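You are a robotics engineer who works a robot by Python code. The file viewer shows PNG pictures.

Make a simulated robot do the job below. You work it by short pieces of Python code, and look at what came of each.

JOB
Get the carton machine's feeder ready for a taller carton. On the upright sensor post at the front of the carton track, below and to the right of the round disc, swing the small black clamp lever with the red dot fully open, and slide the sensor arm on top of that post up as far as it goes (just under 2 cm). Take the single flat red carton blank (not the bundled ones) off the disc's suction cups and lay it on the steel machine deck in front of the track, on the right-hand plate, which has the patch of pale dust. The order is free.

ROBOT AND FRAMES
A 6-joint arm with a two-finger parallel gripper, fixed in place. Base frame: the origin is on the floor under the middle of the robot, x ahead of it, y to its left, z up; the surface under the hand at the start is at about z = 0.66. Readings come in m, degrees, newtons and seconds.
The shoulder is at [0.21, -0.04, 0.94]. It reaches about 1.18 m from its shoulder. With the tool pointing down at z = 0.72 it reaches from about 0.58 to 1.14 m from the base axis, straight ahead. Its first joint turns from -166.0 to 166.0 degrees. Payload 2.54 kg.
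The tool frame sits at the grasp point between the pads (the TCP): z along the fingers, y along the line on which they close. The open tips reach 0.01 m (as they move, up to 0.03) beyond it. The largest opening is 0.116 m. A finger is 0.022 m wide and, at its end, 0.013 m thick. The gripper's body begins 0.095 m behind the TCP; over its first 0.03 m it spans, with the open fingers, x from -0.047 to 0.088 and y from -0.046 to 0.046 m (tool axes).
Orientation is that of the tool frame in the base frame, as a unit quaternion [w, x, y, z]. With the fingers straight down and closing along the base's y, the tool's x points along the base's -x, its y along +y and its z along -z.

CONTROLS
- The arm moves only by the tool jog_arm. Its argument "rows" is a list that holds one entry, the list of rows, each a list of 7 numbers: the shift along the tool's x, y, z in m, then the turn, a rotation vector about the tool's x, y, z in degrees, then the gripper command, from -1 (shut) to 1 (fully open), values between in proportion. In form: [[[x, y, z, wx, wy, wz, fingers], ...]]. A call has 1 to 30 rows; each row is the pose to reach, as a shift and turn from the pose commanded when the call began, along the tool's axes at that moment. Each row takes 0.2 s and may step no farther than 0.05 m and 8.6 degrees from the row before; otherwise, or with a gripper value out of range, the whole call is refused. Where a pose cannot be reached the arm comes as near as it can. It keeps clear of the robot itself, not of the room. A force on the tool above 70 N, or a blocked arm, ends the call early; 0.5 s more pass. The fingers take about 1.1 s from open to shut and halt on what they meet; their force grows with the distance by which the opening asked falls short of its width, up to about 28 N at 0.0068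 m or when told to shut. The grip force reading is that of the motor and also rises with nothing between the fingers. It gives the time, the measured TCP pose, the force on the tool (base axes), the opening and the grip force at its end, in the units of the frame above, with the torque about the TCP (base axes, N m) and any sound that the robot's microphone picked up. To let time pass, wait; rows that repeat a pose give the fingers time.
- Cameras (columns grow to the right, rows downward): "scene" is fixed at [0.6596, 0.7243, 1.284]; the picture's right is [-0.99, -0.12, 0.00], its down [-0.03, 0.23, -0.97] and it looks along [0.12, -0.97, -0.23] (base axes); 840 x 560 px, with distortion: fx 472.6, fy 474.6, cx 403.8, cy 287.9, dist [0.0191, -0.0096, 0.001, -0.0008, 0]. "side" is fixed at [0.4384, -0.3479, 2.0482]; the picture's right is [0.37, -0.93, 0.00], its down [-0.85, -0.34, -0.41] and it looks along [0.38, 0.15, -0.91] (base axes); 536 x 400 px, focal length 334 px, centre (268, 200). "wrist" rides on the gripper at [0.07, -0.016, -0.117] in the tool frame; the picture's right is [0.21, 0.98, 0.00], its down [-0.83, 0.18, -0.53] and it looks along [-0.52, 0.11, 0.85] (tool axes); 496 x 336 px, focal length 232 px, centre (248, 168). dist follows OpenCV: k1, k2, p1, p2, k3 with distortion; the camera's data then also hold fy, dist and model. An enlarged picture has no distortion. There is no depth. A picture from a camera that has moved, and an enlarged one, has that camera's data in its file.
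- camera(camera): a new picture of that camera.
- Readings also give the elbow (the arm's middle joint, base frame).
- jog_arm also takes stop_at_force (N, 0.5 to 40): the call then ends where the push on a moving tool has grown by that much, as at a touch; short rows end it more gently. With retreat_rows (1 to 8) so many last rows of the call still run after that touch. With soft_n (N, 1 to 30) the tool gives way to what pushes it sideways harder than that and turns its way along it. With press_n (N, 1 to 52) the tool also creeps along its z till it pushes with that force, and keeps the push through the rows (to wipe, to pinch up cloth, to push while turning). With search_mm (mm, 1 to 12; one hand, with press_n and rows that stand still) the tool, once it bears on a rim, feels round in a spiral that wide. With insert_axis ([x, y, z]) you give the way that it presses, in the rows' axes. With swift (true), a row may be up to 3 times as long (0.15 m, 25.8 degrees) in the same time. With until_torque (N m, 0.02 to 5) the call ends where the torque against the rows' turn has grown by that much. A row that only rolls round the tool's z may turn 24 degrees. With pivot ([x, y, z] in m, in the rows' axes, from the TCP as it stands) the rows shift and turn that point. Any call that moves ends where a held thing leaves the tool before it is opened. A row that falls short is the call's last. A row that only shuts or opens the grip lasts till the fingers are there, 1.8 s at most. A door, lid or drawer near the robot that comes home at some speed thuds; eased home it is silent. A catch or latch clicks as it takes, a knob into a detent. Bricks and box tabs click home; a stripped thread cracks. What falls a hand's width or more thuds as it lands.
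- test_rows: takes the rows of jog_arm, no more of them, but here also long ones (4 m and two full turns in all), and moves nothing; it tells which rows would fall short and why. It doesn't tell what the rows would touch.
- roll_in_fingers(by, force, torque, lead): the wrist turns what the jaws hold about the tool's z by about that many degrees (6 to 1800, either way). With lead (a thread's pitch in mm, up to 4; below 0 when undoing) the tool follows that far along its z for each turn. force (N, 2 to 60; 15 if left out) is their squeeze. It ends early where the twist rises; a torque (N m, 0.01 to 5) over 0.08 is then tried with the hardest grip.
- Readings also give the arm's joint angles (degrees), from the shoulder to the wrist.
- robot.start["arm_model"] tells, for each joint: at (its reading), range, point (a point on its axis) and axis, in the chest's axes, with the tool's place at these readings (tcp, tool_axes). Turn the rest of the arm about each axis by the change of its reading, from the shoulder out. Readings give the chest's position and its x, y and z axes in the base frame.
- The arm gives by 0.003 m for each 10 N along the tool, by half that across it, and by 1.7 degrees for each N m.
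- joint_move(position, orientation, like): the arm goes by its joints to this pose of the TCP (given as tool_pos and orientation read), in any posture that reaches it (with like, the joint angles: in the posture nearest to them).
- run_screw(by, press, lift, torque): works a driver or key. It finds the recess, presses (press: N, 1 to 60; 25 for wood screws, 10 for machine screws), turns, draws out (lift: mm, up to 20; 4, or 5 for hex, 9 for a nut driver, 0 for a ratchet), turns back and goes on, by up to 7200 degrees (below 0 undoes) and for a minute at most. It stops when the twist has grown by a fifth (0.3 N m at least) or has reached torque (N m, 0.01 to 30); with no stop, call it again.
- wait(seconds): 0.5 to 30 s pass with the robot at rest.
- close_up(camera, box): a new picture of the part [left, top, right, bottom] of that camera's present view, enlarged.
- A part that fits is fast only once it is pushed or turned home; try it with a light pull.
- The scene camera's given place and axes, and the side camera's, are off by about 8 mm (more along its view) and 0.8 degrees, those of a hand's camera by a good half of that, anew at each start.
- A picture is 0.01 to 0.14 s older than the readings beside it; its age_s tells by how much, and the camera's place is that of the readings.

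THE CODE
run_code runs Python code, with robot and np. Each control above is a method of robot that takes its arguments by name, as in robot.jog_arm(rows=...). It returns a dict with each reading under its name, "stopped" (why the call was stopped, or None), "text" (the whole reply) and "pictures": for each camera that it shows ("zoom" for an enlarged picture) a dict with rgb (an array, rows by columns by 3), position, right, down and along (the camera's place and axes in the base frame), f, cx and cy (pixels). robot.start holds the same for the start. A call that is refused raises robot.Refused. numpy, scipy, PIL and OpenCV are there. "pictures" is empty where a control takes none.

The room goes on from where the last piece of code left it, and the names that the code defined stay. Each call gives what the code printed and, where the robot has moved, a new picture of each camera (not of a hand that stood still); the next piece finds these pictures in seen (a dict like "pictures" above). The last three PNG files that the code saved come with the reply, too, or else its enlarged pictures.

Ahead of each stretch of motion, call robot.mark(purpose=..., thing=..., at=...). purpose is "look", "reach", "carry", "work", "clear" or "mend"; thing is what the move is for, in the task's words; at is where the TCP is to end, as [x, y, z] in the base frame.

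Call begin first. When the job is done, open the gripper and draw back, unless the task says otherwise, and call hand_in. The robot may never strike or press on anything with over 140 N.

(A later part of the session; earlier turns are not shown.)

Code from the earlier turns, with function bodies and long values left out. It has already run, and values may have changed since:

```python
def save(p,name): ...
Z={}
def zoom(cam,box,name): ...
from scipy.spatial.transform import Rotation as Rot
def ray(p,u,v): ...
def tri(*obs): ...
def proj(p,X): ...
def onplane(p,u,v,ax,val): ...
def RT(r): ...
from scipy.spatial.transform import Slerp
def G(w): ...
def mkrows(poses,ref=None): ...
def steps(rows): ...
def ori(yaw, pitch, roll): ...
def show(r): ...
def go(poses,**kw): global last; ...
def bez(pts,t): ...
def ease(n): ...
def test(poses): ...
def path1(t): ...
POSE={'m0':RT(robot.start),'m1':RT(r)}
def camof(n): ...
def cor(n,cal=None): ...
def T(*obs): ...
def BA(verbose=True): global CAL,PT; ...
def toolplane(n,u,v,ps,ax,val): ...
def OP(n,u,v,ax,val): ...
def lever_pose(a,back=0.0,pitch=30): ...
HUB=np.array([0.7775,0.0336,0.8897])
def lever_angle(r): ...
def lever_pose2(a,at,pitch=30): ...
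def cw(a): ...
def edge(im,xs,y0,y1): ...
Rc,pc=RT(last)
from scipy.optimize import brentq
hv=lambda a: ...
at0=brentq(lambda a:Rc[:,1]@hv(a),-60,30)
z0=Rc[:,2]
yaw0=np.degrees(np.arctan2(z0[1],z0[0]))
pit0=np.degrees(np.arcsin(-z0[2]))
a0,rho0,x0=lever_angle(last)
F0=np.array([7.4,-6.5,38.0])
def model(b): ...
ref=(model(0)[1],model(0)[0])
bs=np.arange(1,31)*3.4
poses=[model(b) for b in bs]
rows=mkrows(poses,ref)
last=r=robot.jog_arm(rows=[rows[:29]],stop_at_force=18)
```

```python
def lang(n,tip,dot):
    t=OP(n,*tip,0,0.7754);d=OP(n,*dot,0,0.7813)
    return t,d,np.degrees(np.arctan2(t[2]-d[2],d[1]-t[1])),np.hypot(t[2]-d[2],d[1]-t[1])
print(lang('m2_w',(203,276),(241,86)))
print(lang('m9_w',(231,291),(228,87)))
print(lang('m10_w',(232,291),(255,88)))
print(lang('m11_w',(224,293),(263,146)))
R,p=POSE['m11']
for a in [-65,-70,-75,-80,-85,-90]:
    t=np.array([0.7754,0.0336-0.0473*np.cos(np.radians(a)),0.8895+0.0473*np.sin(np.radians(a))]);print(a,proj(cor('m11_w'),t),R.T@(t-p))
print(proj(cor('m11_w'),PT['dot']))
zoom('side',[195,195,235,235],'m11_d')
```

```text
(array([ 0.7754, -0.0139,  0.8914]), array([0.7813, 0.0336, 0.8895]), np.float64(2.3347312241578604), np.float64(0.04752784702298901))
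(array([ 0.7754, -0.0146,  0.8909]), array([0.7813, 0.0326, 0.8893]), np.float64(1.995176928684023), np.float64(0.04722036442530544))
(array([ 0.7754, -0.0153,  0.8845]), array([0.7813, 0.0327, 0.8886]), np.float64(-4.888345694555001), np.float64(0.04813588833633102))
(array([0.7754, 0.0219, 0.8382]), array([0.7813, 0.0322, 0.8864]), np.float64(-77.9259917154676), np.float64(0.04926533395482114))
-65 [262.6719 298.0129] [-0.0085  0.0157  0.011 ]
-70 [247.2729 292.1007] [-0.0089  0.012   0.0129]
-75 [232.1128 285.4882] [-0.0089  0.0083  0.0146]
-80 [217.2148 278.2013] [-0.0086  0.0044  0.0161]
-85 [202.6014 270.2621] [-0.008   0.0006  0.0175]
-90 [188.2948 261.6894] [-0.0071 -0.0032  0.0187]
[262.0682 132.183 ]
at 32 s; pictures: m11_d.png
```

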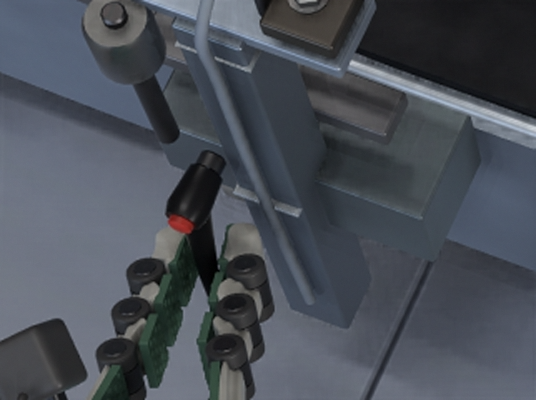

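```python
Rc,pc=RT(last);z1_=Rc[:,2]
at1=brentq(lambda a:Rc[:,1]@hv(a),-130,-40);print(at1)
a1,rho1,x1=lever_angle(last)
def model2(lead,b):
    y=-np.cross(z1_,hv(at1-b));y/=np.linalg.norm(y);Rm=np.array([np.cross(y,z1_),y,z1_]).T
    a=np.radians(a1-b);rho=rho1-0.001*lead/0.008
    c=np.array([x1,HUB[1]-rho*np.cos(a),HUB[2]+rho*np.sin(a)])
    tan=Rot.from_euler('x',b,degrees=True).apply([0,0.985,-0.17])
    return c-0.018*z1_+lead*tan,Rm,G(0.0125)
robot.mark(purpose='work',thing='small black clamp lever with the red dot',at=[float(v) for v in model2(0,12)[0]])
pre=[model2(l,0) for l in [0.002,0.004,0.005]]
r=go(pre)
ref=(pre[-1][1],pre[-1][0])
poses=[model2(0.0065,0),model2(0.008,0)]+[model2(0.008,b) for b in np.arange(2.5,26,2.5)]
rows=mkrows(poses,ref);print(steps(rows),robot.test_rows(rows=[rows])['text'])
thr=float(np.clip(55-np.linalg.norm(r['ft_force']),15,40));print(thr)
last=r=robot.jog_arm(rows=[rows],stop_at_force=thr);print(r['text'])
print(lever_angle(r));POSE['m12']=RT(r)
zoom('wrist',[170,70,350,192],'m12_w')
zoom('side',[195,195,235,235],'m12_d')
```

```text
-80.00430645670217
{'stopped': None, 'time_s': 33.3, 'tool_pos': [0.7645, 0.0275, 0.8575], 'ft_force': [4.9, -18.6, -1.0], 'wrist_torque': [0.05, 0.07, -0.25], 'gripper_width': 0.0158, 'finger_force': 9.1, 'joint angles': [-0.7, 18.3, 0.0, 163.0, 26.4, 35.2, 143.0]}
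(np.float64(0.0018199149964346194), np.float64(2.640802102594397)) every row is in reach
35.73941849268304
time_s: 35.6
tool_pos: [0.7666, 0.0286, 0.8587]
orientation: [-0.082, 0.871, 0.088, 0.476]
ft_force: [6.0, -18.0, -2.6]
wrist_torque: [-0.3, -0.05, -0.06]
gripper_width: 0.0163
finger_force: 9.2
joint angles: [-2.1, 17.2, 0.0, 161.6, 20.1, 34.6, 159.9]
elbow: [0.3398, -0.0335, 1.3654]
joints allow a turn about the tool's z of: [10.0, -330.0]
chest position: [0.2113, -0.0009, 0.9378]
chest axes: [[1.0, 0.0006, -0.001], [-0.0006, 1.0, 0.0012], [0.001, -0.0012, 1.0]]
stopped in row 9: the force on the tool changed by as much as was asked; the commanded pose now lies on the row's line, as far along as the tool got
(np.float64(-88.70247608711631), np.float64(0.040608966136396536), np.float64(0.7812703011448606))
at 36 s; pictures: scene, wrist, side, m12_w.png, m12_d.png
```

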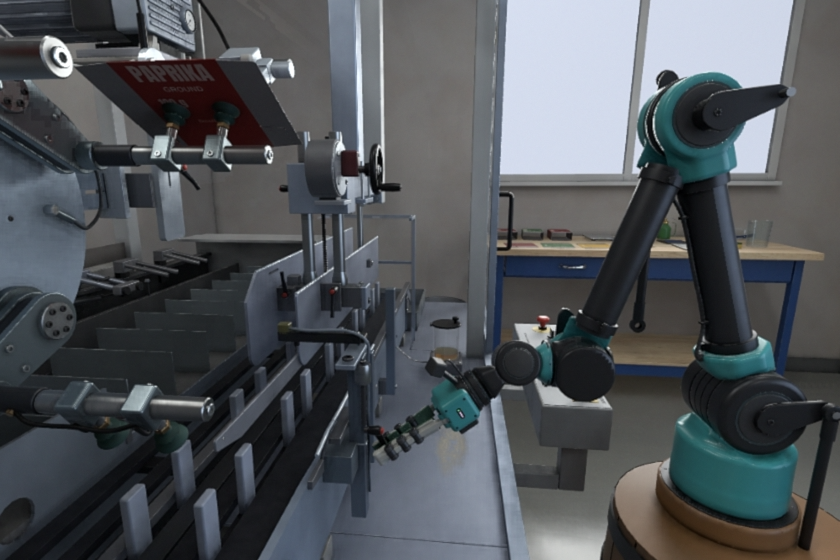

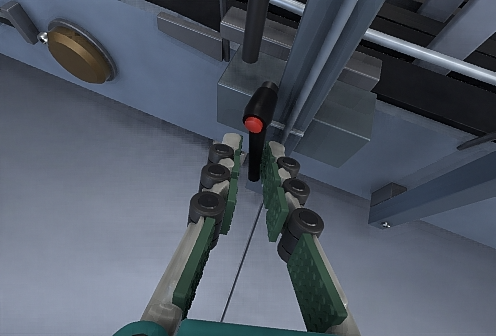

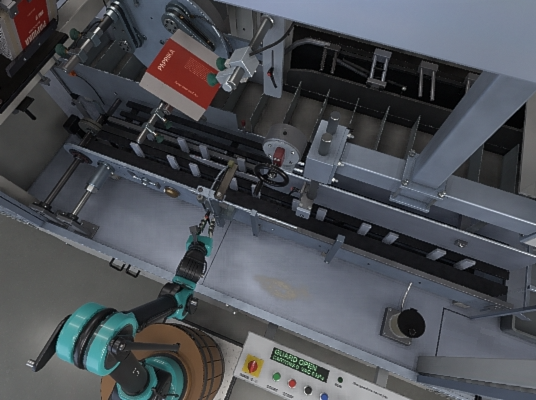

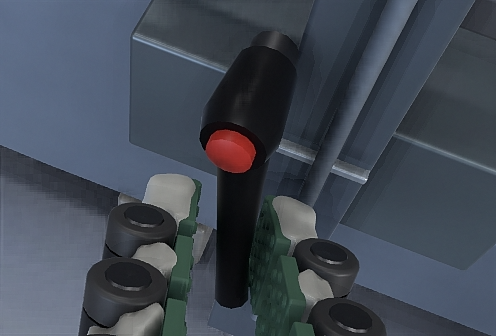

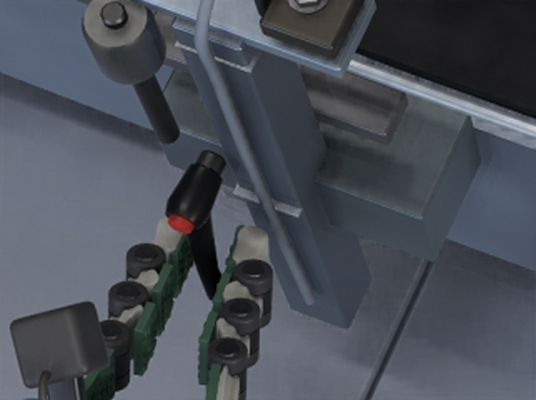

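```python
print(lang('m12_w',(232,297),(229,152)))
print('lug1',T(('s_arm',381,250),('d_post2',328,125)),'lug2',T(('s_arm',456,146),('d_post2',424,156)))
print('guide lever dot',T(('sv3',447,368),('sv2',168,209)))
print('guide plate near corner',T(('sv3',303,377),('a3',50,215)))
Rc,pc=RT(last)
YAW=55
Rb=ori(YAW,2,90);zb=Rb[:,2]
TIPB=np.array([0.880,-0.015,1.026-0.0025]);Pb=TIPB-0.029*zb
Ppre=Pb-0.05*zb
out=[(pc+np.array([0,-0.003,0]),Rc,G(0.024)),(pc+np.array([0,-0.003,0])-0.008*Rc[:,2],Rc,G(0.028)),(pc+np.array([0,-0.003,0])-0.022*Rc[:,2],Rc,G(0.028)),(pc+np.array([0,-0.003,0])-0.04*Rc[:,2],Rc,G(0.03))]
sl=Slerp([0,1],Rot.from_matrix([Rc,Rb]));ps=out[-1][0]
tt=np.arange(1,15)/14;tt=1-(1-tt)**1.35
mv=[(bez([ps,ps-0.05*Rc[:,2]+[0,-0.01,0.03],Ppre-0.07*zb+[-0.01,0,0.01],Ppre],t),sl(t).as_matrix(),G(0.036)) for t in tt]
for P,Rm,g in out+mv: print(P,P+0.029*Rm[:,2],P-0.245*Rm[:,2])
print(steps(mkrows(out+mv)),test(out+mv+[(Pb,Rb,0),(Pb+[0,0,0.03],Rb,0)]))
```

```text
(array([0.7754, 0.0214, 0.8364]), array([0.7813, 0.0319, 0.8857]), np.float64(-77.97008396750793), np.float64(0.05042670611240488))
lug1 (array([ 0.8968, -0.0356,  1.0135]), array([0.0147, 0.0147])) lug2 (array([ 0.8972, -0.1164,  1.0167]), array([0.015, 0.015]))
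guide lever dot (array([ 0.9327, -0.2412,  1.0488]), array([0.0004, 0.0004]))
guide plate near corner (array([ 0.9313, -0.1096,  1.0625]), array([0.0336, 0.0336]))
[0.7666 0.0256 0.8587] [0.7902 0.0322 0.8432] [ 0.5669 -0.0299  0.9893]
[0.7601 0.0238 0.863 ] [0.7837 0.0304 0.8475] [ 0.5604 -0.0318  0.9936]
[0.7487 0.0206 0.8704] [0.7723 0.0272 0.855 ] [ 0.549  -0.0349  1.0011]
[0.734  0.0165 0.88  ] [0.7576 0.0231 0.8646] [ 0.5343 -0.039   1.0107]
[0.7258 0.0077 0.8973] [0.7505 0.0151 0.8841] [ 0.5168 -0.0547  1.0088]
[ 0.7239 -0.0052  0.9157] [0.7493 0.0032 0.9047] [ 0.5087 -0.0769  1.0085]
[ 0.7269 -0.0205  0.9343] [ 0.7527 -0.0107  0.9255] [ 0.509  -0.1034  1.0094]
[ 0.7338 -0.0365  0.9524] [ 0.7595 -0.0252  0.9455] [ 0.516  -0.1322  1.0114]
[ 0.7433 -0.0521  0.9694] [ 0.7688 -0.0392  0.9641] [ 0.5286 -0.1612  1.0142]
[ 0.7548 -0.0661  0.9846] [ 0.7795 -0.0516  0.9807] [ 0.5454 -0.1891  1.0175]
[ 0.7672 -0.0778  0.9977] [ 0.7911 -0.0616  0.9949] [ 0.5651 -0.2144  1.021 ]
[ 0.7799 -0.0865  1.0085] [ 0.8027 -0.0687  1.0066] [ 0.5866 -0.2361  1.0245]
[ 0.7923 -0.0919  1.0167] [ 0.814  -0.0727  1.0154] [ 0.6087 -0.2537  1.0277]
[ 0.8039 -0.0939  1.0225] [ 0.8244 -0.0735  1.0215] [ 0.6304 -0.2668  1.0305]
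[ 0.8143 -0.0929  1.0259] [ 0.8337 -0.0713  1.0251] [ 0.6509 -0.2753  1.0326]
[ 0.8233 -0.0892  1.0272] [ 0.8415 -0.0667  1.0264] [ 0.6693 -0.2797  1.0339]
[ 0.8304 -0.0841  1.027 ] [ 0.8476 -0.0608  1.0261] [ 0.6845 -0.2808  1.0346]
[ 0.8347 -0.0797  1.0263] [ 0.8513 -0.0559  1.0252] [ 0.6943 -0.2802  1.0348]
(np.float64(0.025141443303445515), np.float64(10.821358331189508)) every row is in reach
at 36 s; pictures: scene, wrist, side
```

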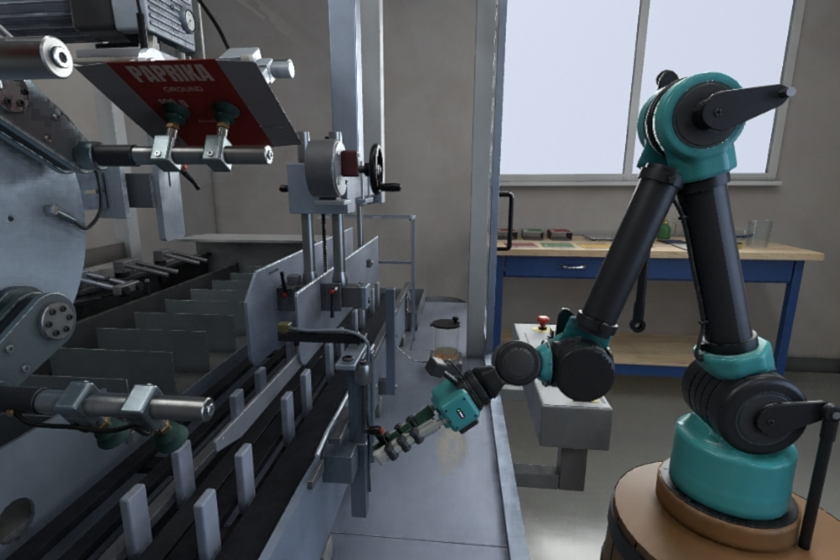

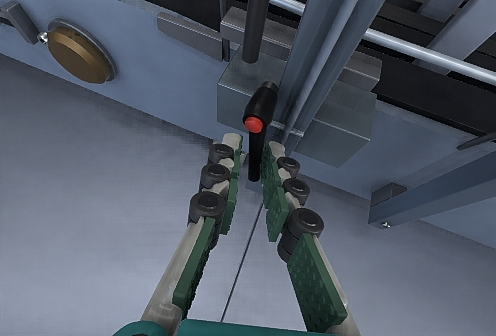

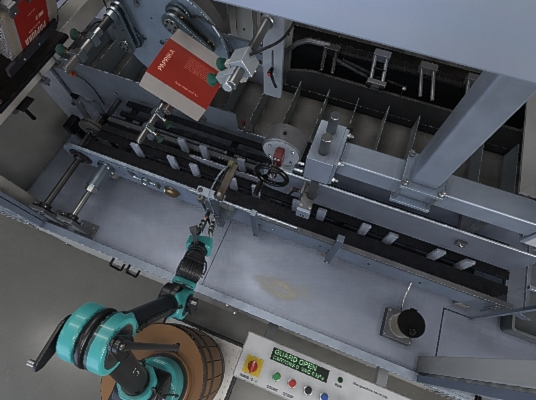

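```python
A_=[('s_arm',381,250),('s_arm',456,146),('s_arm',547,32),('s_arm',228,418)]
B_=[('d_post2',328,125),('d_post2',424,156),('d_post2',147,62),('d_post2',47,27),('d_post2',360,36)]
for a in A_:
    for b in B_:
        X,e=T(a,b)
        if e.max()<0.004: print(a,b,X,e)
print('guide plate edge',OP('s_arm',176,200,1,-0.04),OP('s_arm',176,200,1,-0.08))
print('guide',T(('sv3',303,377),('m1_f',215,166)),T(('sv3',631,148),('sv2',535,298)))
```

```text
('s_arm', 228, 418) ('d_post2', 424, 156) [ 0.9503 -0.0948  0.9335] [0.0014 0.0014]
guide plate edge [ 0.9401 -0.04    1.0183] [ 0.955  -0.08    1.0044]
guide (array([ 0.9394, -0.1259,  1.0111]), array([0.0669, 0.0669])) (array([ 0.9216, -0.6619,  1.1229]), array([0.0177, 0.0177]))
at 36 s; pictures: none, as the robot has not moved
```

```python
for a in [('a3',92,210),('a3',343,255),('a3',427,274),('m1_top',90,230)]:
    for b in B_+A_:
        X,e=T(a,b)
        if e.max()<0.003: print(a,b,X,e)
```

```text
('a3', 92, 210) ('d_post2', 424, 156) [ 0.948  -0.0958  0.9379] [0.0016 0.0016]
('a3', 92, 210) ('s_arm', 228, 418) [ 0.9493 -0.0962  0.9323] [0.0002 0.0002]
('a3', 343, 255) ('d_post2', 147, 62) [0.9517 0.1693 0.9194] [0.0028 0.0028]
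('a3', 427, 274) ('d_post2', 47, 27) [0.9516 0.2667 0.9216] [0.0018 0.0018]
('m1_top', 90, 230) ('s_arm', 228, 418) [ 0.9506 -0.1011  0.9284] [0.0019 0.0019]
at 36 s; pictures: none, as the robot has not moved
```

```python
tt=np.arange(1,17)/16;tt=1-(1-tt)**1.15
mv=[(bez([ps,ps-0.05*Rc[:,2]+[0,-0.01,0.03],Ppre-0.07*zb+[-0.01,0,0.01],Ppre],t),sl(t).as_matrix(),G(0.036)) for t in tt]
print(steps(mkrows(out+mv)))
robot.mark(purpose='reach',thing='sensor arm',at=[float(v) for v in Pb])
r=go(out+mv);POSE['n1']=RT(r)
zoom('wrist',[160,70,360,205],'n1_w')
zoom('scene',[270,290,420,390],'n1_s')
zoom('scene',[320,395,440,475],'n1_lever')
```

```text
(np.float64(0.019921853425046165), np.float64(8.130675786137035))
{'stopped': None, 'time_s': 40.2, 'tool_pos': [0.8348, -0.0776, 1.0259], 'ft_force': [0.2, 0.6, -0.8], 'wrist_torque': [0.0, 0.01, -0.02], 'gripper_width': 0.0359, 'finger_force': 0.1, 'joint angles': [26.2, 25.8, 0.0, 141.3, 88.8, 81.7, 0.6]}
at 40 s; pictures: scene, wrist, side, n1_w.png, n1_s.png, n1_lever.png
```

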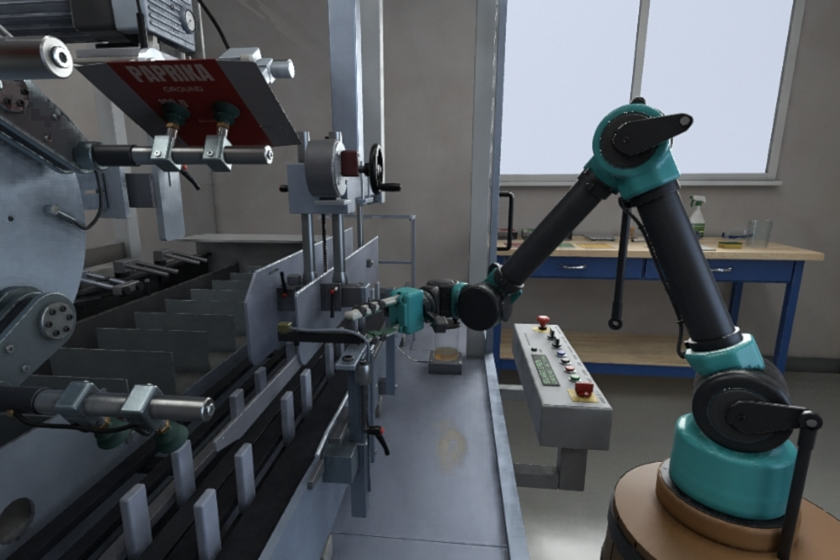

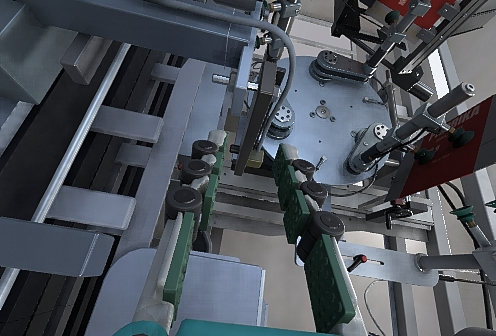

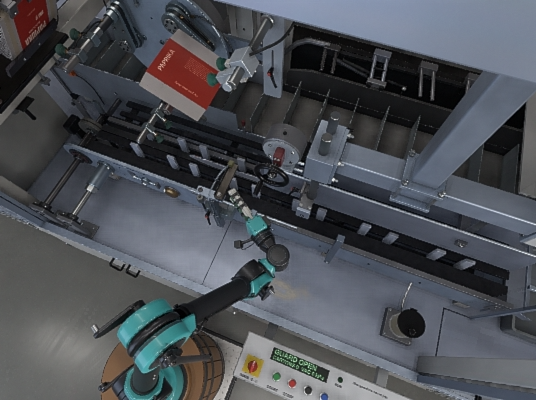

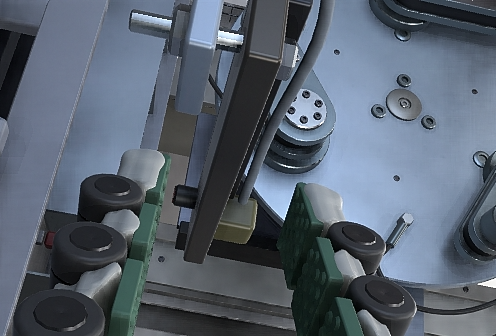

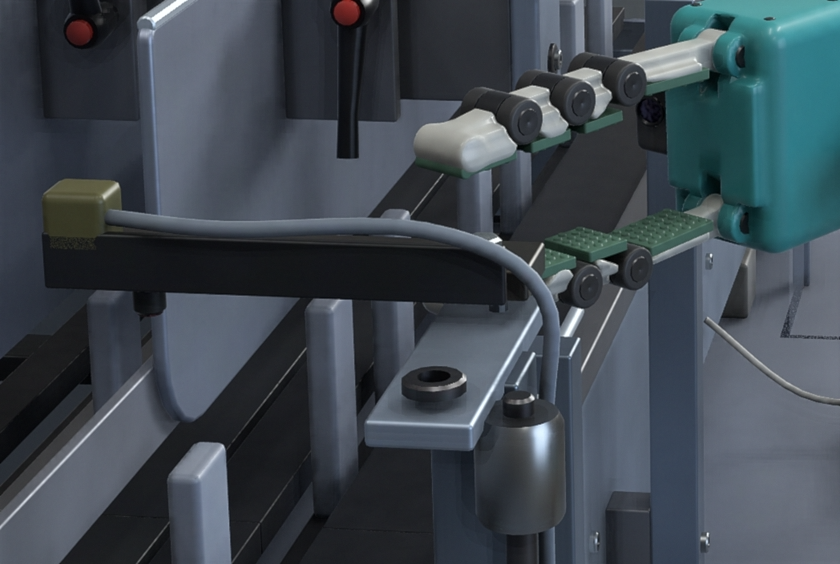

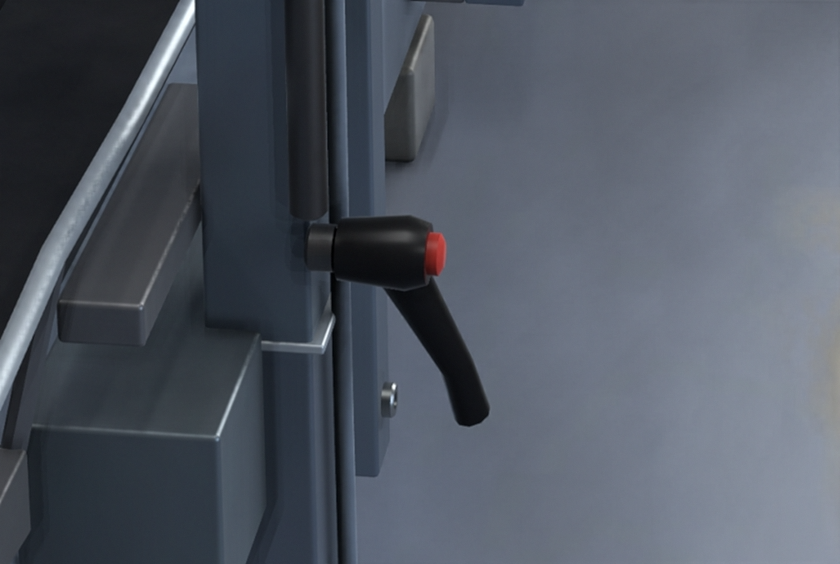

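```python
for uv in [(184,259),(201,263),(245,53),(279,59),(215,155),(240,160)]: print(uv,OP('n1_w',*uv,1,-0.032))
for uv in [(186,43),(214,46)]: print('plate',OP('n1_w',*uv,1,-0.0335))
print('low pad',toolplane('n1_w',169,156,'n1',0,0.011),'up pad',toolplane('n1_w',299,183,'n1',0,0.011))
R,p=POSE['n1'];print(R, Ppre-p)
print('upper tip',OP('n1_s',412,166,2,1.045),OP('n1_s',468,178,2,1.045))
zoom('wrist',[376,70,496,230],'n1_blank')
zoom('side',[195,158,275,238],'n1_d')
```

```text
(184, 259) [ 0.9589 -0.032   1.0227]
(201, 263) [ 0.9598 -0.032   1.0311]
(245, 53) [ 0.8155 -0.032   1.023 ]
(279, 59) [ 0.8149 -0.032   1.0316]
(215, 155) [ 0.864 -0.032  1.023]
(240, 160) [ 0.8639 -0.032   1.0313]
plate [ 0.815  -0.0335  1.0084]
plate [ 0.8138 -0.0335  1.0152]
low pad [ 0.011  -0.0163  0.0257] up pad [0.011  0.0204 0.0255]
[[-0.8227  0.0172  0.5683]
 [ 0.5685  0.0124  0.8226]
 [ 0.0071  0.9998 -0.02  ]] [-0.0001 -0.0021  0.0004]
upper tip [ 0.8614 -0.0564  1.045 ] [ 0.8413 -0.0455  1.045 ]
at 40 s; pictures: n1_blank.png, n1_d.png
```

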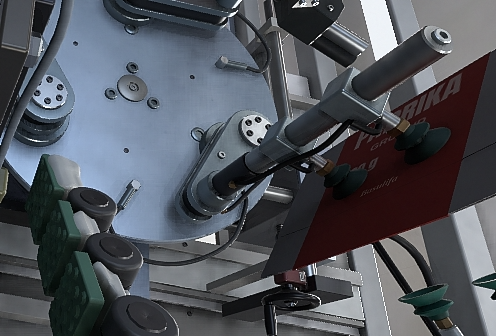

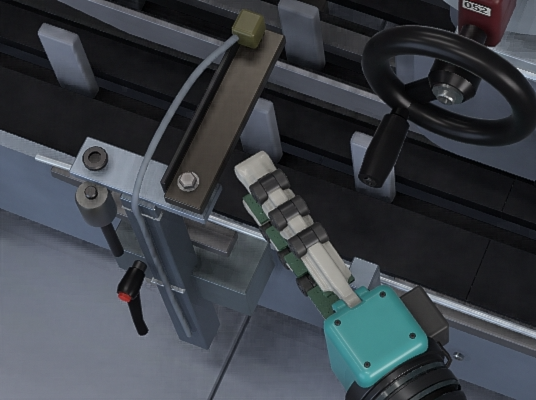

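```python
TIPB=np.array([0.883,-0.0165,1.0248]);Pb=TIPB-0.029*zb
Rc,pc=RT(last);ref=(Rb,Ppre)
poses=[(bez([Ppre,Ppre+0.015*zb+[0.004,0,0],Pb],t),Rb,G(w)) for t,w in zip(ease(6),[0.034,0.03,0.027,0.025,0.023,0.02])]
poses.append((Pb,Rb,-1))
rows=mkrows(poses,ref);print(steps(rows))
last=r=robot.jog_arm(rows=[rows]);show(r);POSE['n2']=RT(r)
zoom('wrist',[160,70,360,205],'n2_w')
zoom('scene',[270,290,420,390],'n2_s')
```

```text
(np.float64(0.01095220850104217), np.float64(0.0))
{'stopped': None, 'time_s': 42.4, 'tool_pos': [0.8662, -0.0389, 1.026], 'ft_force': [-0.5, -0.8, 0.8], 'wrist_torque': [-0.06, -0.27, -0.01], 'gripper_width': 0.01, 'finger_force': 28.3, 'joint angles': [21.2, 27.1, 0.0, 140.5, 88.9, 76.8, 0.6]}
at 42 s; pictures: scene, wrist, side, n2_w.png, n2_s.png
```

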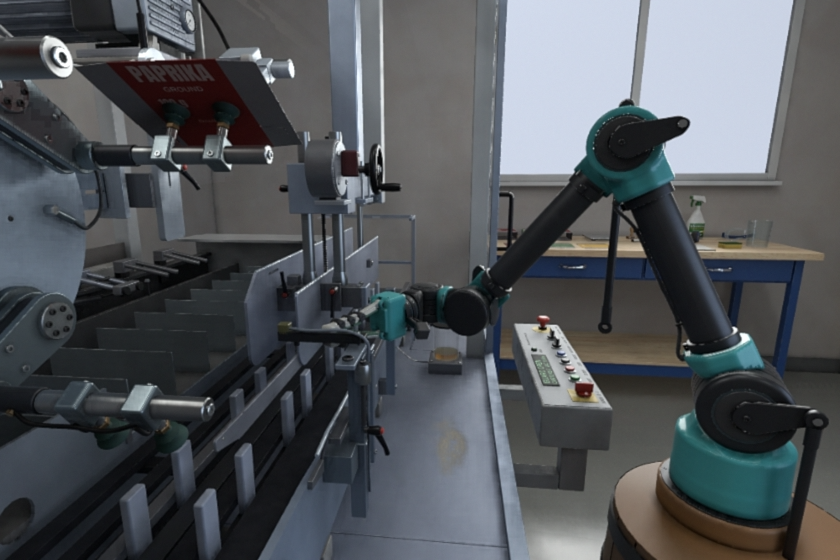

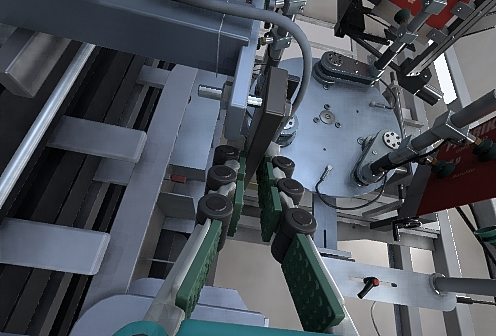

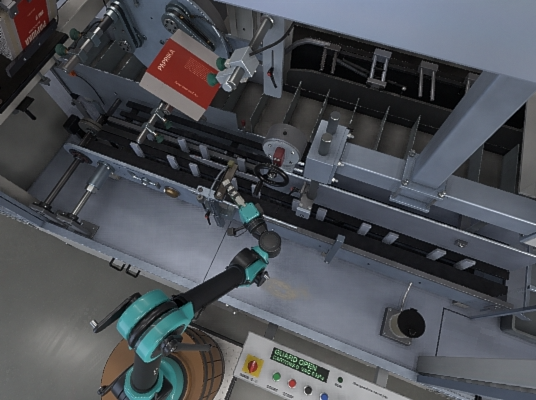

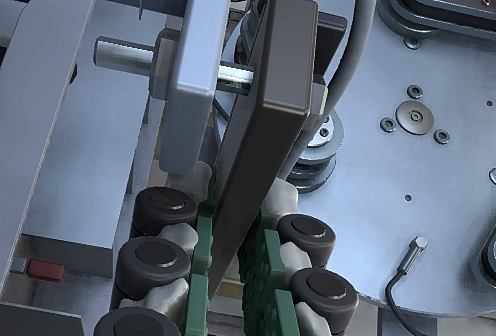

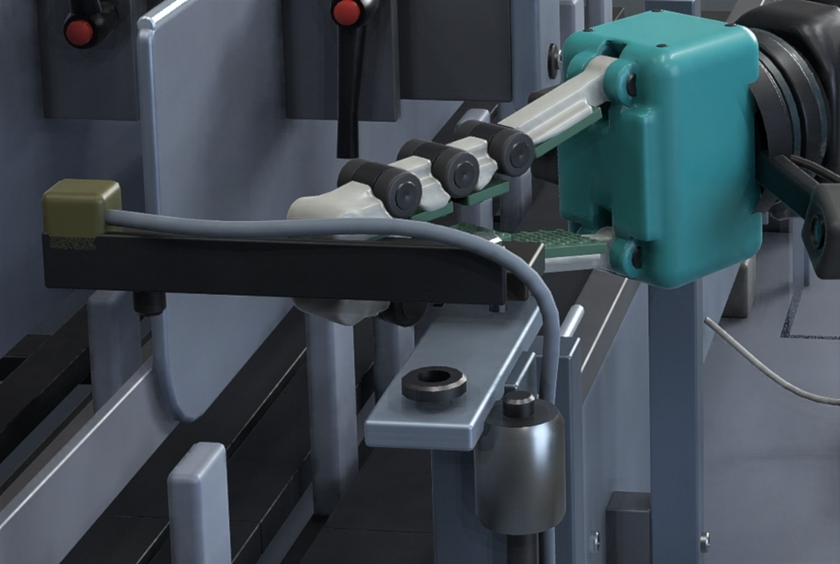

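```python
robot.mark(purpose='work',thing='sensor arm',at=[float(v) for v in Pb+[0,0,0.019]])
poses=[(Pb+[0,0,dz],Rb,-1) for dz in np.arange(0.002,0.0301,0.002)]
last=r=robot.jog_arm(rows=[mkrows(poses,(Rb,Pb))],stop_at_force=30);print(r['text']);POSE['n3']=RT(r)
print(POSE['n3'][1]-POSE['n2'][1])
zoom('wrist',[160,70,360,205],'n3_w')
zoom('scene',[270,290,420,390],'n3_s')
```

```text
time_s: 45.5
tool_pos: [0.8657, -0.0388, 1.044]
orientation: [0.206, 0.212, 0.685, 0.666]
ft_force: [-1.4, -0.8, -15.7]
wrist_torque: [-0.08, -0.05, 0.0]
gripper_width: 0.01
finger_force: 28.0
joint angles: [21.2, 24.9, 0.0, 137.5, 88.4, 76.8, 0.4]
elbow: [0.3854, -0.1079, 1.3408]
joints allow a turn about the tool's z of: [170.0, -170.0]
chest position: [0.2116, -0.001, 0.9377]
chest axes: [[1.0, 0.0, -0.0013], [0.0, 1.0, 0.0007], [0.0013, -0.0007, 1.0]]
stopped in row 13: the force on the tool changed by as much as was asked; the commanded pose now lies on the row's line, as far along as the tool got
[-0.0005  0.0001  0.018 ]
at 45 s; pictures: scene, wrist, side, n3_w.png, n3_s.png
```

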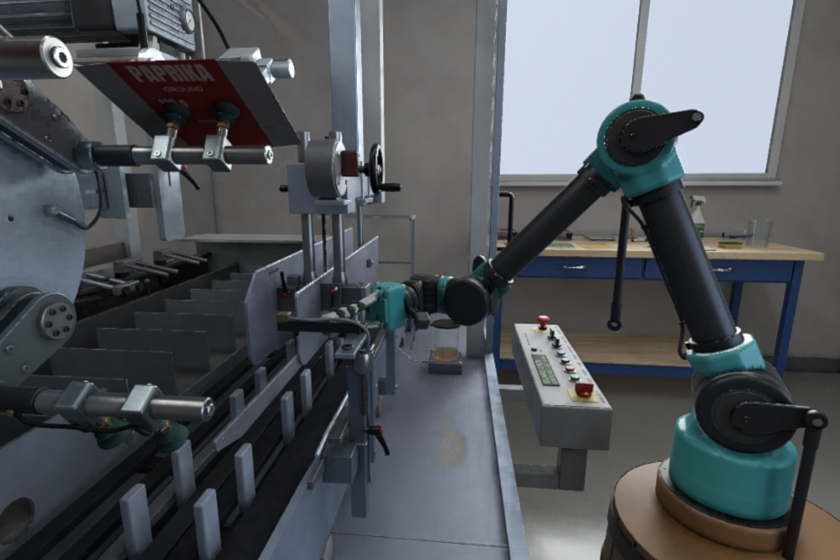

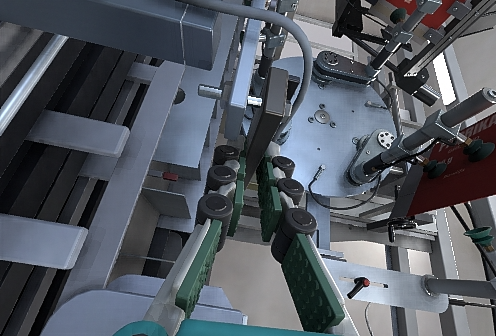

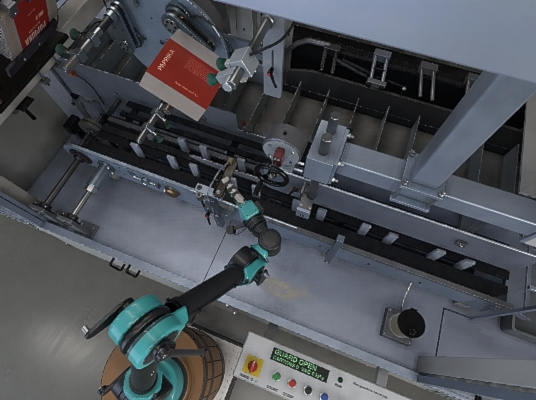

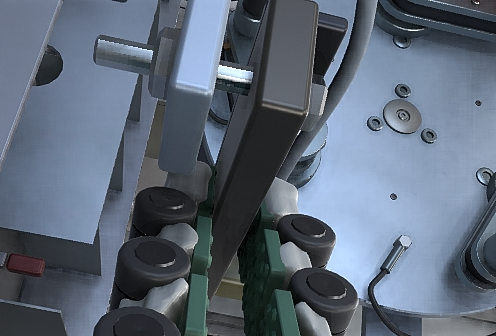

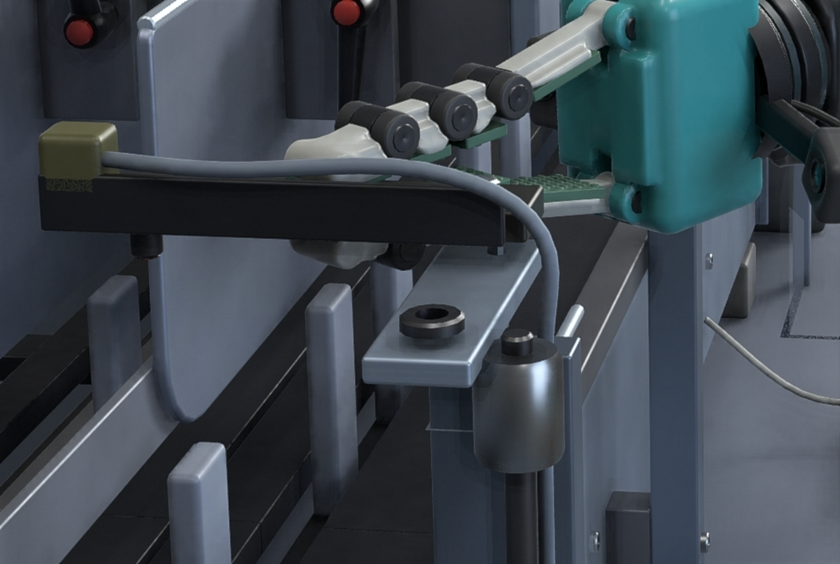

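```python
print('ring',OP('n2_s',434,376,1,0.0538),OP('n3_s',432,313,1,0.0538))
print('lever',OP('n1_lever',472,415,0,0.7754))
zoom('scene',[190,35,330,175],'b_s')
zoom('side',[135,40,265,160],'b_d')
zoom('wrist',[380,60,496,260],'b_w')
```

```text
ring [0.829  0.0538 1.0201] [0.8289 0.0538 1.0379]
lever [0.7754 0.0289 0.8458]
at 45 s; pictures: b_s.png, b_d.png, b_w.png
```

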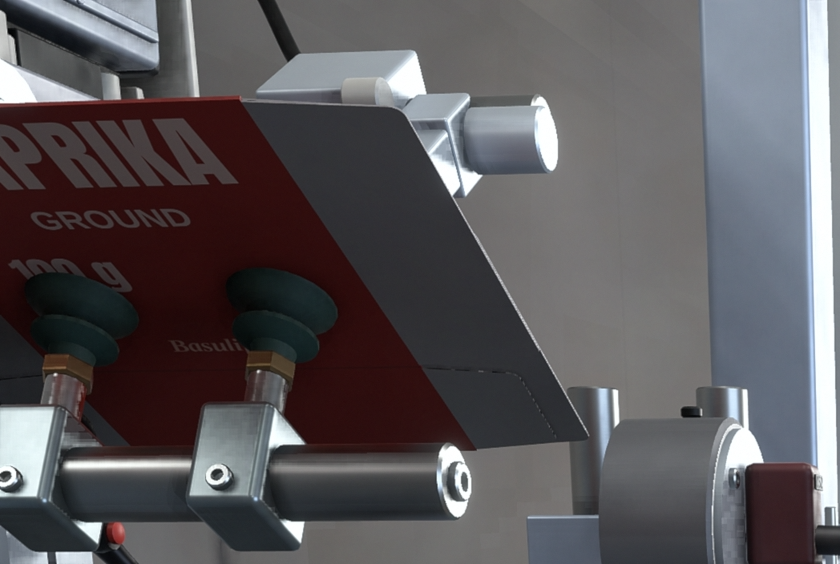

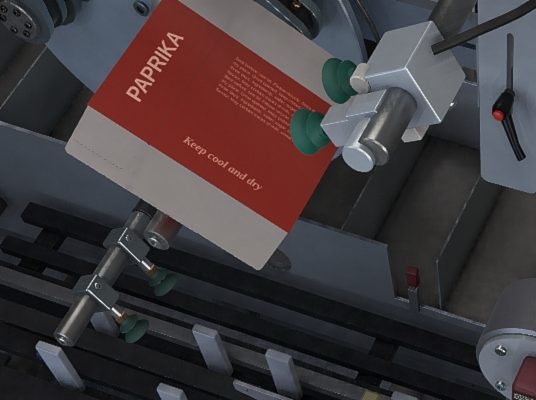

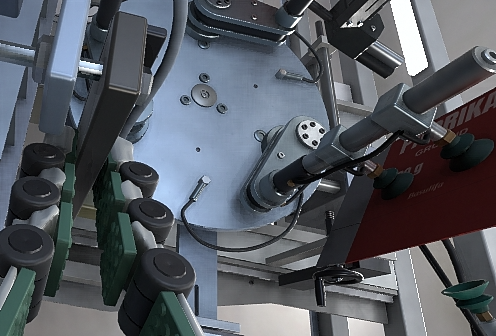

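```python
print('shaft end',T(('b_s',462,481),('b_d',157,242)),T(('b_s',462,481),('b_d',157,242),('n1_blank',441,35)))
print('counter shaft end',T(('b_s',547,139),('b_d',357,159)))
print('r2',T(('b_s',240,99),('b_d',88,106)),'r2f',T(('b_s',476,449),('b_d',289,232)))
print('c2',T(('b_s',400,107),('b_d',64,149)),'c3',T(('b_s',589,438),('b_d',259,271)))
print('near cup',T(('b_s',283,300),('n1_blank',428,146)),T(('b_s',283,300),('b_w',473,156)))
print('far cup',T(('b_s',82,302),('n1_blank',350,184)),T(('b_s',82,302),('b_w',397,185)))
print('counter cup',T(('b_d',302,132),('n1_blank',422,294)),T(('b_d',302,132),('b_w',466,289)))
print('counter cup2',T(('b_d',333,81),('n1_blank',422,294)),T(('b_d',333,81),('b_w',466,289)))
print('far low corner',T(('n1_blank',262,278),('b_w',322,268)), OP('n1_blank',262,278,0,1.103))
print('far red low',OP('n1_blank',292,270,0,1.06),OP('n1_blank',448,213,0,0.9325))
print('wheel',T(('d_post2',478,108),('m1_sgrip',None,None)) if False else '')
print('beam', T(('b_s',708,300),('sv2',536,100)))
```

```text
shaft end (array([0.8964, 0.13  , 1.31  ]), array([0.0003, 0.0003])) (array([0.8974, 0.1304, 1.309 ]), array([0.0016, 0.0005, 0.0017]))
counter shaft end (array([ 0.9273, -0.0532,  1.445 ]), array([0.0008, 0.0008]))
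r2 (array([0.9315, 0.178 , 1.4075]), array([0., 0.])) r2f (array([0.9333, 0.0245, 1.3267]), array([0.0008, 0.0008]))
c2 (array([0.8886, 0.1744, 1.4052]), array([0.0006, 0.0006])) c3 (array([0.8893, 0.0291, 1.3289]), array([0., 0.]))
near cup (array([0.9642, 0.0997, 1.3664]), array([0.0015, 0.0015])) (array([0.9646, 0.1   , 1.3661]), array([0.002, 0.002]))
far cup (array([1.0319, 0.1   , 1.3672]), array([0.0019, 0.0019])) (array([1.0317, 0.1017, 1.3663]), array([0.0028, 0.0028]))
counter cup (array([0.9968, 0.0142, 1.3808]), array([0.0176, 0.0176])) (array([0.9973, 0.016 , 1.3786]), array([0.0165, 0.0165]))
counter cup2 (array([1.0255, 0.0121, 1.4064]), array([0.0041, 0.0041])) (array([1.0256, 0.0128, 1.4059]), array([0.0036, 0.0036]))
far low corner (array([1.1006, 0.0265, 1.3279]), array([0.0017, 0.0017])) [1.103  0.0264 1.3277]
far red low [1.06   0.0216 1.3225] [0.9325 0.0233 1.3224]
wheel 
beam (array([ 0.9724, -0.5228,  1.4358]), array([0.0231, 0.0231]))
at 45 s; pictures: none, as the robot has not moved
```

```python
SH=np.array([0.2104,-0.0408,0.9395])
Bm=np.array([[0,0,1],[0,1,0],[-1,0,0]],float)
def wristR(phi,j4,j5,j6):
    return (Rot.from_euler('z',phi,degrees=True)*Rot.from_euler('x',j4,degrees=True)*Rot.from_euler('y',j5,degrees=True)).as_matrix()@Bm@Rot.from_euler('z',j6,degrees=True).as_matrix()
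def armyaw(Wc): return np.degrees(np.arctan2(Wc[1]-SH[1],Wc[0]-SH[0]))
def ik(P,R):
    Wc=np.array(P)-0.245*R[:,2];phi=armyaw(Wc)
    M=Rot.from_euler('z',-phi,degrees=True).as_matrix()@R
    z=M[:,2];j5=np.degrees(np.arccos(z[0]));j4=np.degrees(np.arctan2(z[1],-z[2]))
    D=wristR(0,j4,j5,0).T@M;j6=np.degrees(np.arctan2(D[1,0],D[0,0]))
    rad=np.array([np.cos(np.radians(phi)),np.sin(np.radians(phi)),0]);P4=Wc-0.1*rad
    r_=(P4-SH)@rad;h=P4[2]-SH[2];d=np.hypot(r_,h);th=np.arctan2(r_,h);L1,L2=0.445,0.3948
    q1=th-np.arccos(np.clip((L1*L1+d*d-L2*L2)/(2*L1*d),-1,1));q3=th+np.arccos(np.clip((L2*L2+d*d-L1*L1)/(2*L2*d),-1,1))
    E=SH+L1*(np.sin(q1)*rad+[0,0,np.cos(q1)])
    return np.array([-phi,np.degrees(q1),np.degrees(q3),j4,j5,j6]),Wc,P4,E
for k in ['m2','m11','n3']: print(ik(POSE[k][1],POSE[k][0])[0])
BOX={'post':([0.77,-0.0,0.70],[0.85,0.07,1.04]),'sarm':([0.80,-0.036,1.0],[0.96,0.07,1.075]),'wheel':([0.765,-0.27,1.19],[1.0,-0.10,1.36]),
'cols':([0.86,-0.38,0.98],[1.1,-0.2,1.38]),'wall':([0.865,-1.2,0.6],[1.2,0.8,0.94]),'bp1':([0.825,-0.15,0.72],[0.87,-0.12,0.945]),'bp2':([0.825,-0.475,0.72],[0.87,-0.43,0.945]),
'guide':([0.92,-0.9,0.95],[1.1,-0.03,1.13]),'shaft':([0.893,0.118,1.297],[1.1,0.143,1.322]),'shaft2':([0.88,0.22,0.98],[1.1,0.42,1.16]),'shaft3':([0.88,0.36,1.3],[1.1,0.6,1.48]),'counter':([0.925,-0.09,1.385],[1.1,0.03,1.5]),
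'panel':([0.32,-0.86,0.6],[0.485,-0.26,0.84]),'oiler':([0.64,-0.84,0.6],[0.76,-0.72,0.86]),'frame':([0.52,-0.98,0.6],[0.63,-0.85,1.8]),'beam':([0.85,-0.75,1.15],[1.08,-0.36,1.8]),
'deck':([0.53,-1.2,0.5],[0.9,0.8,0.661]),'rim':([0.53,-1.2,0.5],[0.578,0.8,0.68])}
def body(P,R,gap,blank=None):
    q,Wc,P4,E=ik(P,R);S=[]
    for s in (-1,1):
        for z,yy,rr in [(0.02,gap/2+0.006,0.011),(0.0,gap/2+0.011,0.013),(-0.025,gap/2+0.013,0.013),(-0.05,gap/2+0.016,0.013),(-0.075,0.03,0.013)]: S.append(('finger',P+R@[0,s*yy,z],rr))
    for x in (-0.03,0.03):
        for y in (-0.03,0.03):
            for z in (-0.11,-0.145): S.append(('body',P+R@[x,y,z],0.02))
    S.append(('cam',P+R@[0.075,-0.016,-0.125],0.022))
    S+=[('wrist',P-0.19*R[:,2],0.045),('wrist',Wc,0.06),('p4',P4,0.07)]+[('fore',P4+(E-P4)*t,0.04) for t in (0.25,0.5,0.75)]+[('elbow',E,0.08)]+[('upper',SH+(E-SH)*t,0.05) for t in (0.4,0.7)]
    if blank is not None: S+=[('blank',P+R@b,0.001) for b in blank]
    return q,S
def clear(P,R,gap,blank=None,skip=()):
    q,S=body(np.array(P),R,gap,blank);best=(9,)
    for nm,c,rr in S:
        for bn,(lo,hi) in BOX.items():
            if (nm,bn) in skip: continue
            d=np.linalg.norm(np.maximum(0,np.maximum(np.array(lo)-c,c-np.array(hi))))-rr
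            if d<best[0]: best=(round(float(d),3),nm,bn)
    return np.round(q).astype(int),best
SLOPE=27.8;Rk=ori(0,0,SLOPE-90);nB=-Rk[:,1];uB=-Rk[:,0]
EDGE=np.array([0.889,0.1015,1.367])
Pk=EDGE+[0.024-0.028,0,0]-0.002*Rk[:,1];Pkpre=Pk-[0.06,0,0]
Rc,pc=RT(last)
rel=[(pc,Rb,G(0.03)),(pc-0.008*zb,Rb,G(0.034)),(pc-0.022*zb,Rb,G(0.034)),(pc-0.042*zb,Rb,G(0.034))]
qa,Wa,_,_=ik(*rel[-1][:2]);qb,Wb,_,_=ik(Pkpre,Rk);print(qa,qb,Wa,Wb)
mv=[]
for i,t in enumerate(np.arange(1,25)/24):
    s=1-(1-t)**1.25
    Wc=bez([Wa,Wa-0.08*zb+[-0.03,0,0.04],(0.53,-0.12,1.36),Wb+[-0.06,0,0.01],Wb],s)
    j4=qa[3]+(qb[3]-qa[3])*(0.65*t+0.35*(3*t*t-2*t**3));j5=qa[4]+(qb[4]-qa[4])*(1-(1-t)**1.7);j6=qa[5]+(qb[5]-qa[5])*t
    Rm=wristR(armyaw(Wc),j4,j5,j6);mv.append((Wc+0.245*Rm[:,2],Rm,G(0.034)))
for P,Rm,g in rel+mv: print(P,*clear(P,Rm,0.034))
print(steps(mkrows(rel+mv)),test(rel+mv))
```

```text
[ -6.8298   8.399  153.8101 -12.1899  30.8661 107.41  ]
[ -0.3422  18.1515 162.797   27.061   35.6034 141.8698]
[ 21.1597  25.046  137.6456  88.3417  76.781    0.3887]
[ 25.3916  23.6751 137.9215  87.9716  80.3975   0.3385] [-20.9312 -12.8623  90.6625 -90.      20.9312  27.8   ] [ 0.7012 -0.2738  1.054 ] [0.58   0.1006 1.3688]
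[ 0.8657 -0.0388  1.044 ] [ 21  25 138  88  76   0] (-0.011, 'finger', 'sarm')
[ 0.8611 -0.0453  1.0443] [ 22  24 138  88  77   0] (-0.011, 'finger', 'sarm')
[ 0.8531 -0.0568  1.0448] [ 23  24 138  88  78   0] (-0.007, 'finger', 'sarm')
[ 0.8416 -0.0732  1.0455] [ 25  24 138  88  80   0] (0.009, 'finger', 'sarm')
[ 0.8444 -0.099   1.0365] [ 27  21 137  83  76   1] (0.035, 'finger', 'sarm')
[ 0.8417 -0.1179  1.0317] [ 28  18 135  77  72   3] (0.046, 'finger', 'bp1')
[ 0.8345 -0.1308  1.0305] [ 28  14 132  71  68   4] (0.046, 'finger', 'bp1')
[ 0.8237 -0.1386  1.0325] [ 28  10 129  64  65   5] (0.048, 'finger', 'bp1')
[ 0.8102 -0.1421  1.0378] [ 27   5 125  57  61   6] (0.045, 'body', 'wheel')
[ 0.7954 -0.142   1.0463] [ 25   0 121  49  57   7] (0.038, 'body', 'wheel')
[ 0.7804 -0.1388  1.0578] [ 23  -4 117  41  54   8] (0.032, 'body', 'wheel')
[ 0.7666 -0.1328  1.0726] [ 20  -9 112  33  51   9] (0.034, 'body', 'wheel')
[ 0.7553 -0.1242  1.0902] [ 17 -12 108  25  48  11] (0.042, 'body', 'wheel')
[ 0.7473 -0.1128  1.1106] [ 13 -15 104  16  45  12] (0.042, 'finger', 'wheel')
[ 0.7433 -0.0987  1.1331] [  9 -18 100   8  42  13] (0.04, 'finger', 'wheel')
[ 0.7432 -0.0818  1.1573] [  4 -19  97  -1  39  14] (0.034, 'finger', 'wheel')
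[ 0.7466 -0.0624  1.1824] [  0 -20  94 -10  37  15] (0.013, 'finger', 'wheel')
[ 0.7526 -0.0409  1.2078] [ -5 -21  92 -18  34  16] (0.022, 'finger', 'wheel')
[ 0.7603 -0.0182  1.2326] [ -9 -20  91 -27  32  18] (0.042, 'finger', 'wheel')
[0.7687 0.0047 1.2563] [-12 -20  90 -35  30  19] (0.065, 'finger', 'wheel')
[0.7772 0.0268 1.2782] [-15 -19  90 -43  28  20] (0.089, 'finger', 'wheel')
[0.7855 0.047  1.2979] [-17 -18  89 -51  27  21] (0.095, 'finger', 'shaft')
[0.7934 0.0645 1.3153] [-19 -17  89 -59  25  22] (0.079, 'finger', 'shaft')
[0.8009 0.0788 1.3301] [-20 -16  90 -66  24  23] (0.067, 'finger', 'shaft')
[0.8079 0.0895 1.3426] [-21 -15  90 -73  23  24] (0.057, 'finger', 'shaft')
[0.8145 0.0965 1.353 ] [-21 -14  90 -79  22  26] (0.05, 'finger', 'shaft')
[0.8205 0.1    1.3615] [-21 -13  90 -85  21  27] (0.046, 'finger', 'shaft')
[0.825  0.1006 1.3688] [-21 -13  91 -90  21  28] (0.044, 'finger', 'shaft')
(np.float64(0.034507838395005264), np.float64(9.125650742267286)) every row is in reach
at 45 s; pictures: scene, wrist, side
```

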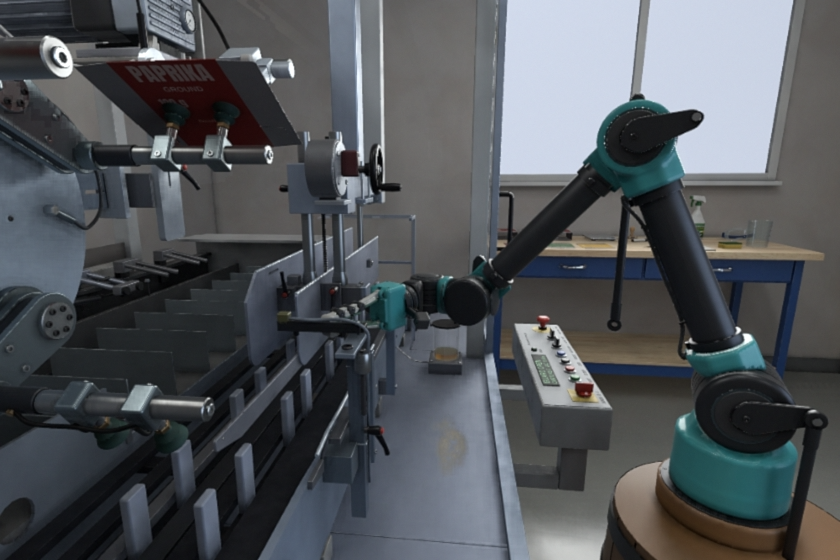

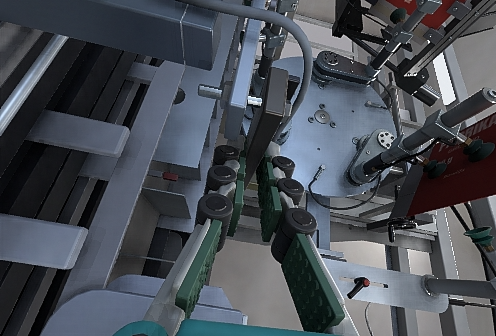

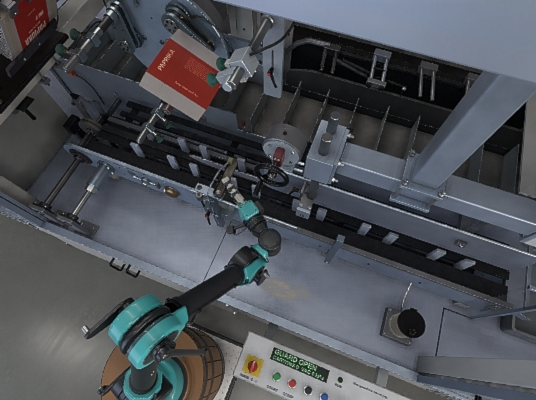

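```python
robot.mark(purpose='clear',thing='sensor arm',at=[float(v) for v in rel[-1][0]])
ref=(Rb,pc+[0,0,0.002])
last=r=robot.jog_arm(rows=[mkrows(rel,ref)]);show(r);POSE['n4']=RT(r)
zoom('scene',[270,290,420,390],'n4_s')
mv=[];Pa=rel[-1][0]
for i,t in enumerate(np.arange(1,27)/26):
    s=1-(1-t)**1.2
    P=bez([Pa,Pa-0.075*zb+[-0.035,0.01,0.015],(0.68,0.03,1.16),Pkpre+[-0.085,0,-0.005],Pkpre],s)
    j4=qa[3]+(qb[3]-qa[3])*(0.8*t+0.2*(3*t*t-2*t**3));j5=qa[4]+(qb[4]-qa[4])*(1-(1-t)**1.6);j6=qa[5]+(qb[5]-qa[5])*t
    phi=0
    for _ in range(60):
        Rm=wristR(phi,j4,j5,j6);phi=0.5*phi+0.5*armyaw(P-0.245*Rm[:,2])
    mv.append((P,Rm,G(0.034)))
for P,Rm,g in mv: print(P,*clear(P,Rm,0.034))
print(steps(mkrows(mv)),test(mv))
```

```text
{'stopped': None, 'time_s': 47.3, 'tool_pos': [0.8417, -0.0727, 1.0448], 'ft_force': [0.2, -0.1, -0.6], 'wrist_torque': [0.02, -0.02, -0.05], 'gripper_width': 0.0338, 'finger_force': 0.1, 'joint angles': [25.4, 24.3, 0.0, 138.3, 88.8, 81.0, 0.6]}
[ 0.8273 -0.0801  1.0497] [ 26  18 135  82  77   1] (0.015, 'finger', 'sarm')
[ 0.8132 -0.0825  1.056 ] [ 26  12 132  76  73   2] (0.017, 'finger', 'sarm')
[ 0.7997 -0.081   1.0642] [ 25   7 127  70  70   4] (0.015, 'finger', 'sarm')
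[ 0.7871 -0.0764  1.0743] [ 24   1 122  64  66   5] (0.013, 'finger', 'sarm')
[ 0.7756 -0.0691  1.0861] [ 22  -4 117  57  63   6] (0.014, 'finger', 'sarm')
[ 0.7652 -0.0598  1.0996] [ 19  -8 112  50  60   7] (0.024, 'finger', 'sarm')
[ 0.7563 -0.0489  1.1146] [ 16 -11 107  43  57   8] (0.032, 'finger', 'sarm')
[ 0.7488 -0.037   1.1308] [ 12 -14 102  36  54   9] (0.042, 'finger', 'sarm')
[ 0.7428 -0.0243  1.1481] [  8 -16  98  29  51  10] (0.057, 'finger', 'sarm')
[ 0.7385 -0.0113  1.1662] [  4 -17  94  21  48  11] (0.066, 'finger', 'wheel')
[0.7357 0.0017 1.1849] [  0 -18  91  14  46  12] (0.072, 'finger', 'wheel')
[0.7346 0.0145 1.2039] [ -4 -19  88   7  43  13] (0.081, 'finger', 'wheel')
[0.7349 0.0268 1.223 ] [ -8 -20  86  -1  41  14] (0.091, 'finger', 'wheel')
[0.7368 0.0385 1.2418] [-11 -20  85  -9  38  15] (0.101, 'finger', 'wheel')
[0.7401 0.0493 1.2602] [-14 -20  84 -16  36  16] (0.111, 'finger', 'wheel')
[0.7446 0.0592 1.2778] [-16 -20  83 -23  34  17] (0.12, 'finger', 'wheel')
[0.7503 0.0681 1.2945] [-18 -20  83 -31  32  18] (0.121, 'finger', 'shaft')
[0.7571 0.0758 1.3098] [-20 -20  83 -38  30  19] (0.112, 'finger', 'shaft')
[0.7647 0.0825 1.3237] [-21 -19  83 -45  28  20] (0.103, 'finger', 'shaft')
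[0.7731 0.088  1.3359] [-22 -18  84 -52  27  21] (0.094, 'finger', 'shaft')
[0.782  0.0924 1.3463] [-22 -18  85 -59  25  23] (0.084, 'finger', 'shaft')
[0.7912 0.0958 1.3547] [-22 -17  86 -66  24  24] (0.075, 'finger', 'shaft')
[0.8006 0.0982 1.3611] [-22 -16  87 -72  23  25] (0.066, 'finger', 'shaft')
[0.8097 0.0997 1.3654] [-22 -15  88 -78  22  26] (0.058, 'finger', 'shaft')
[0.8182 0.1004 1.3679] [-21 -14  89 -84  21  27] (0.05, 'finger', 'shaft')
[0.825  0.1006 1.3688] [-21 -13  91 -90  21  28] (0.044, 'finger', 'shaft')
(np.float64(0.02295123667025023), np.float64(8.02783976082515)) every row is in reach
at 47 s; pictures: scene, wrist, side, n4_s.png
```

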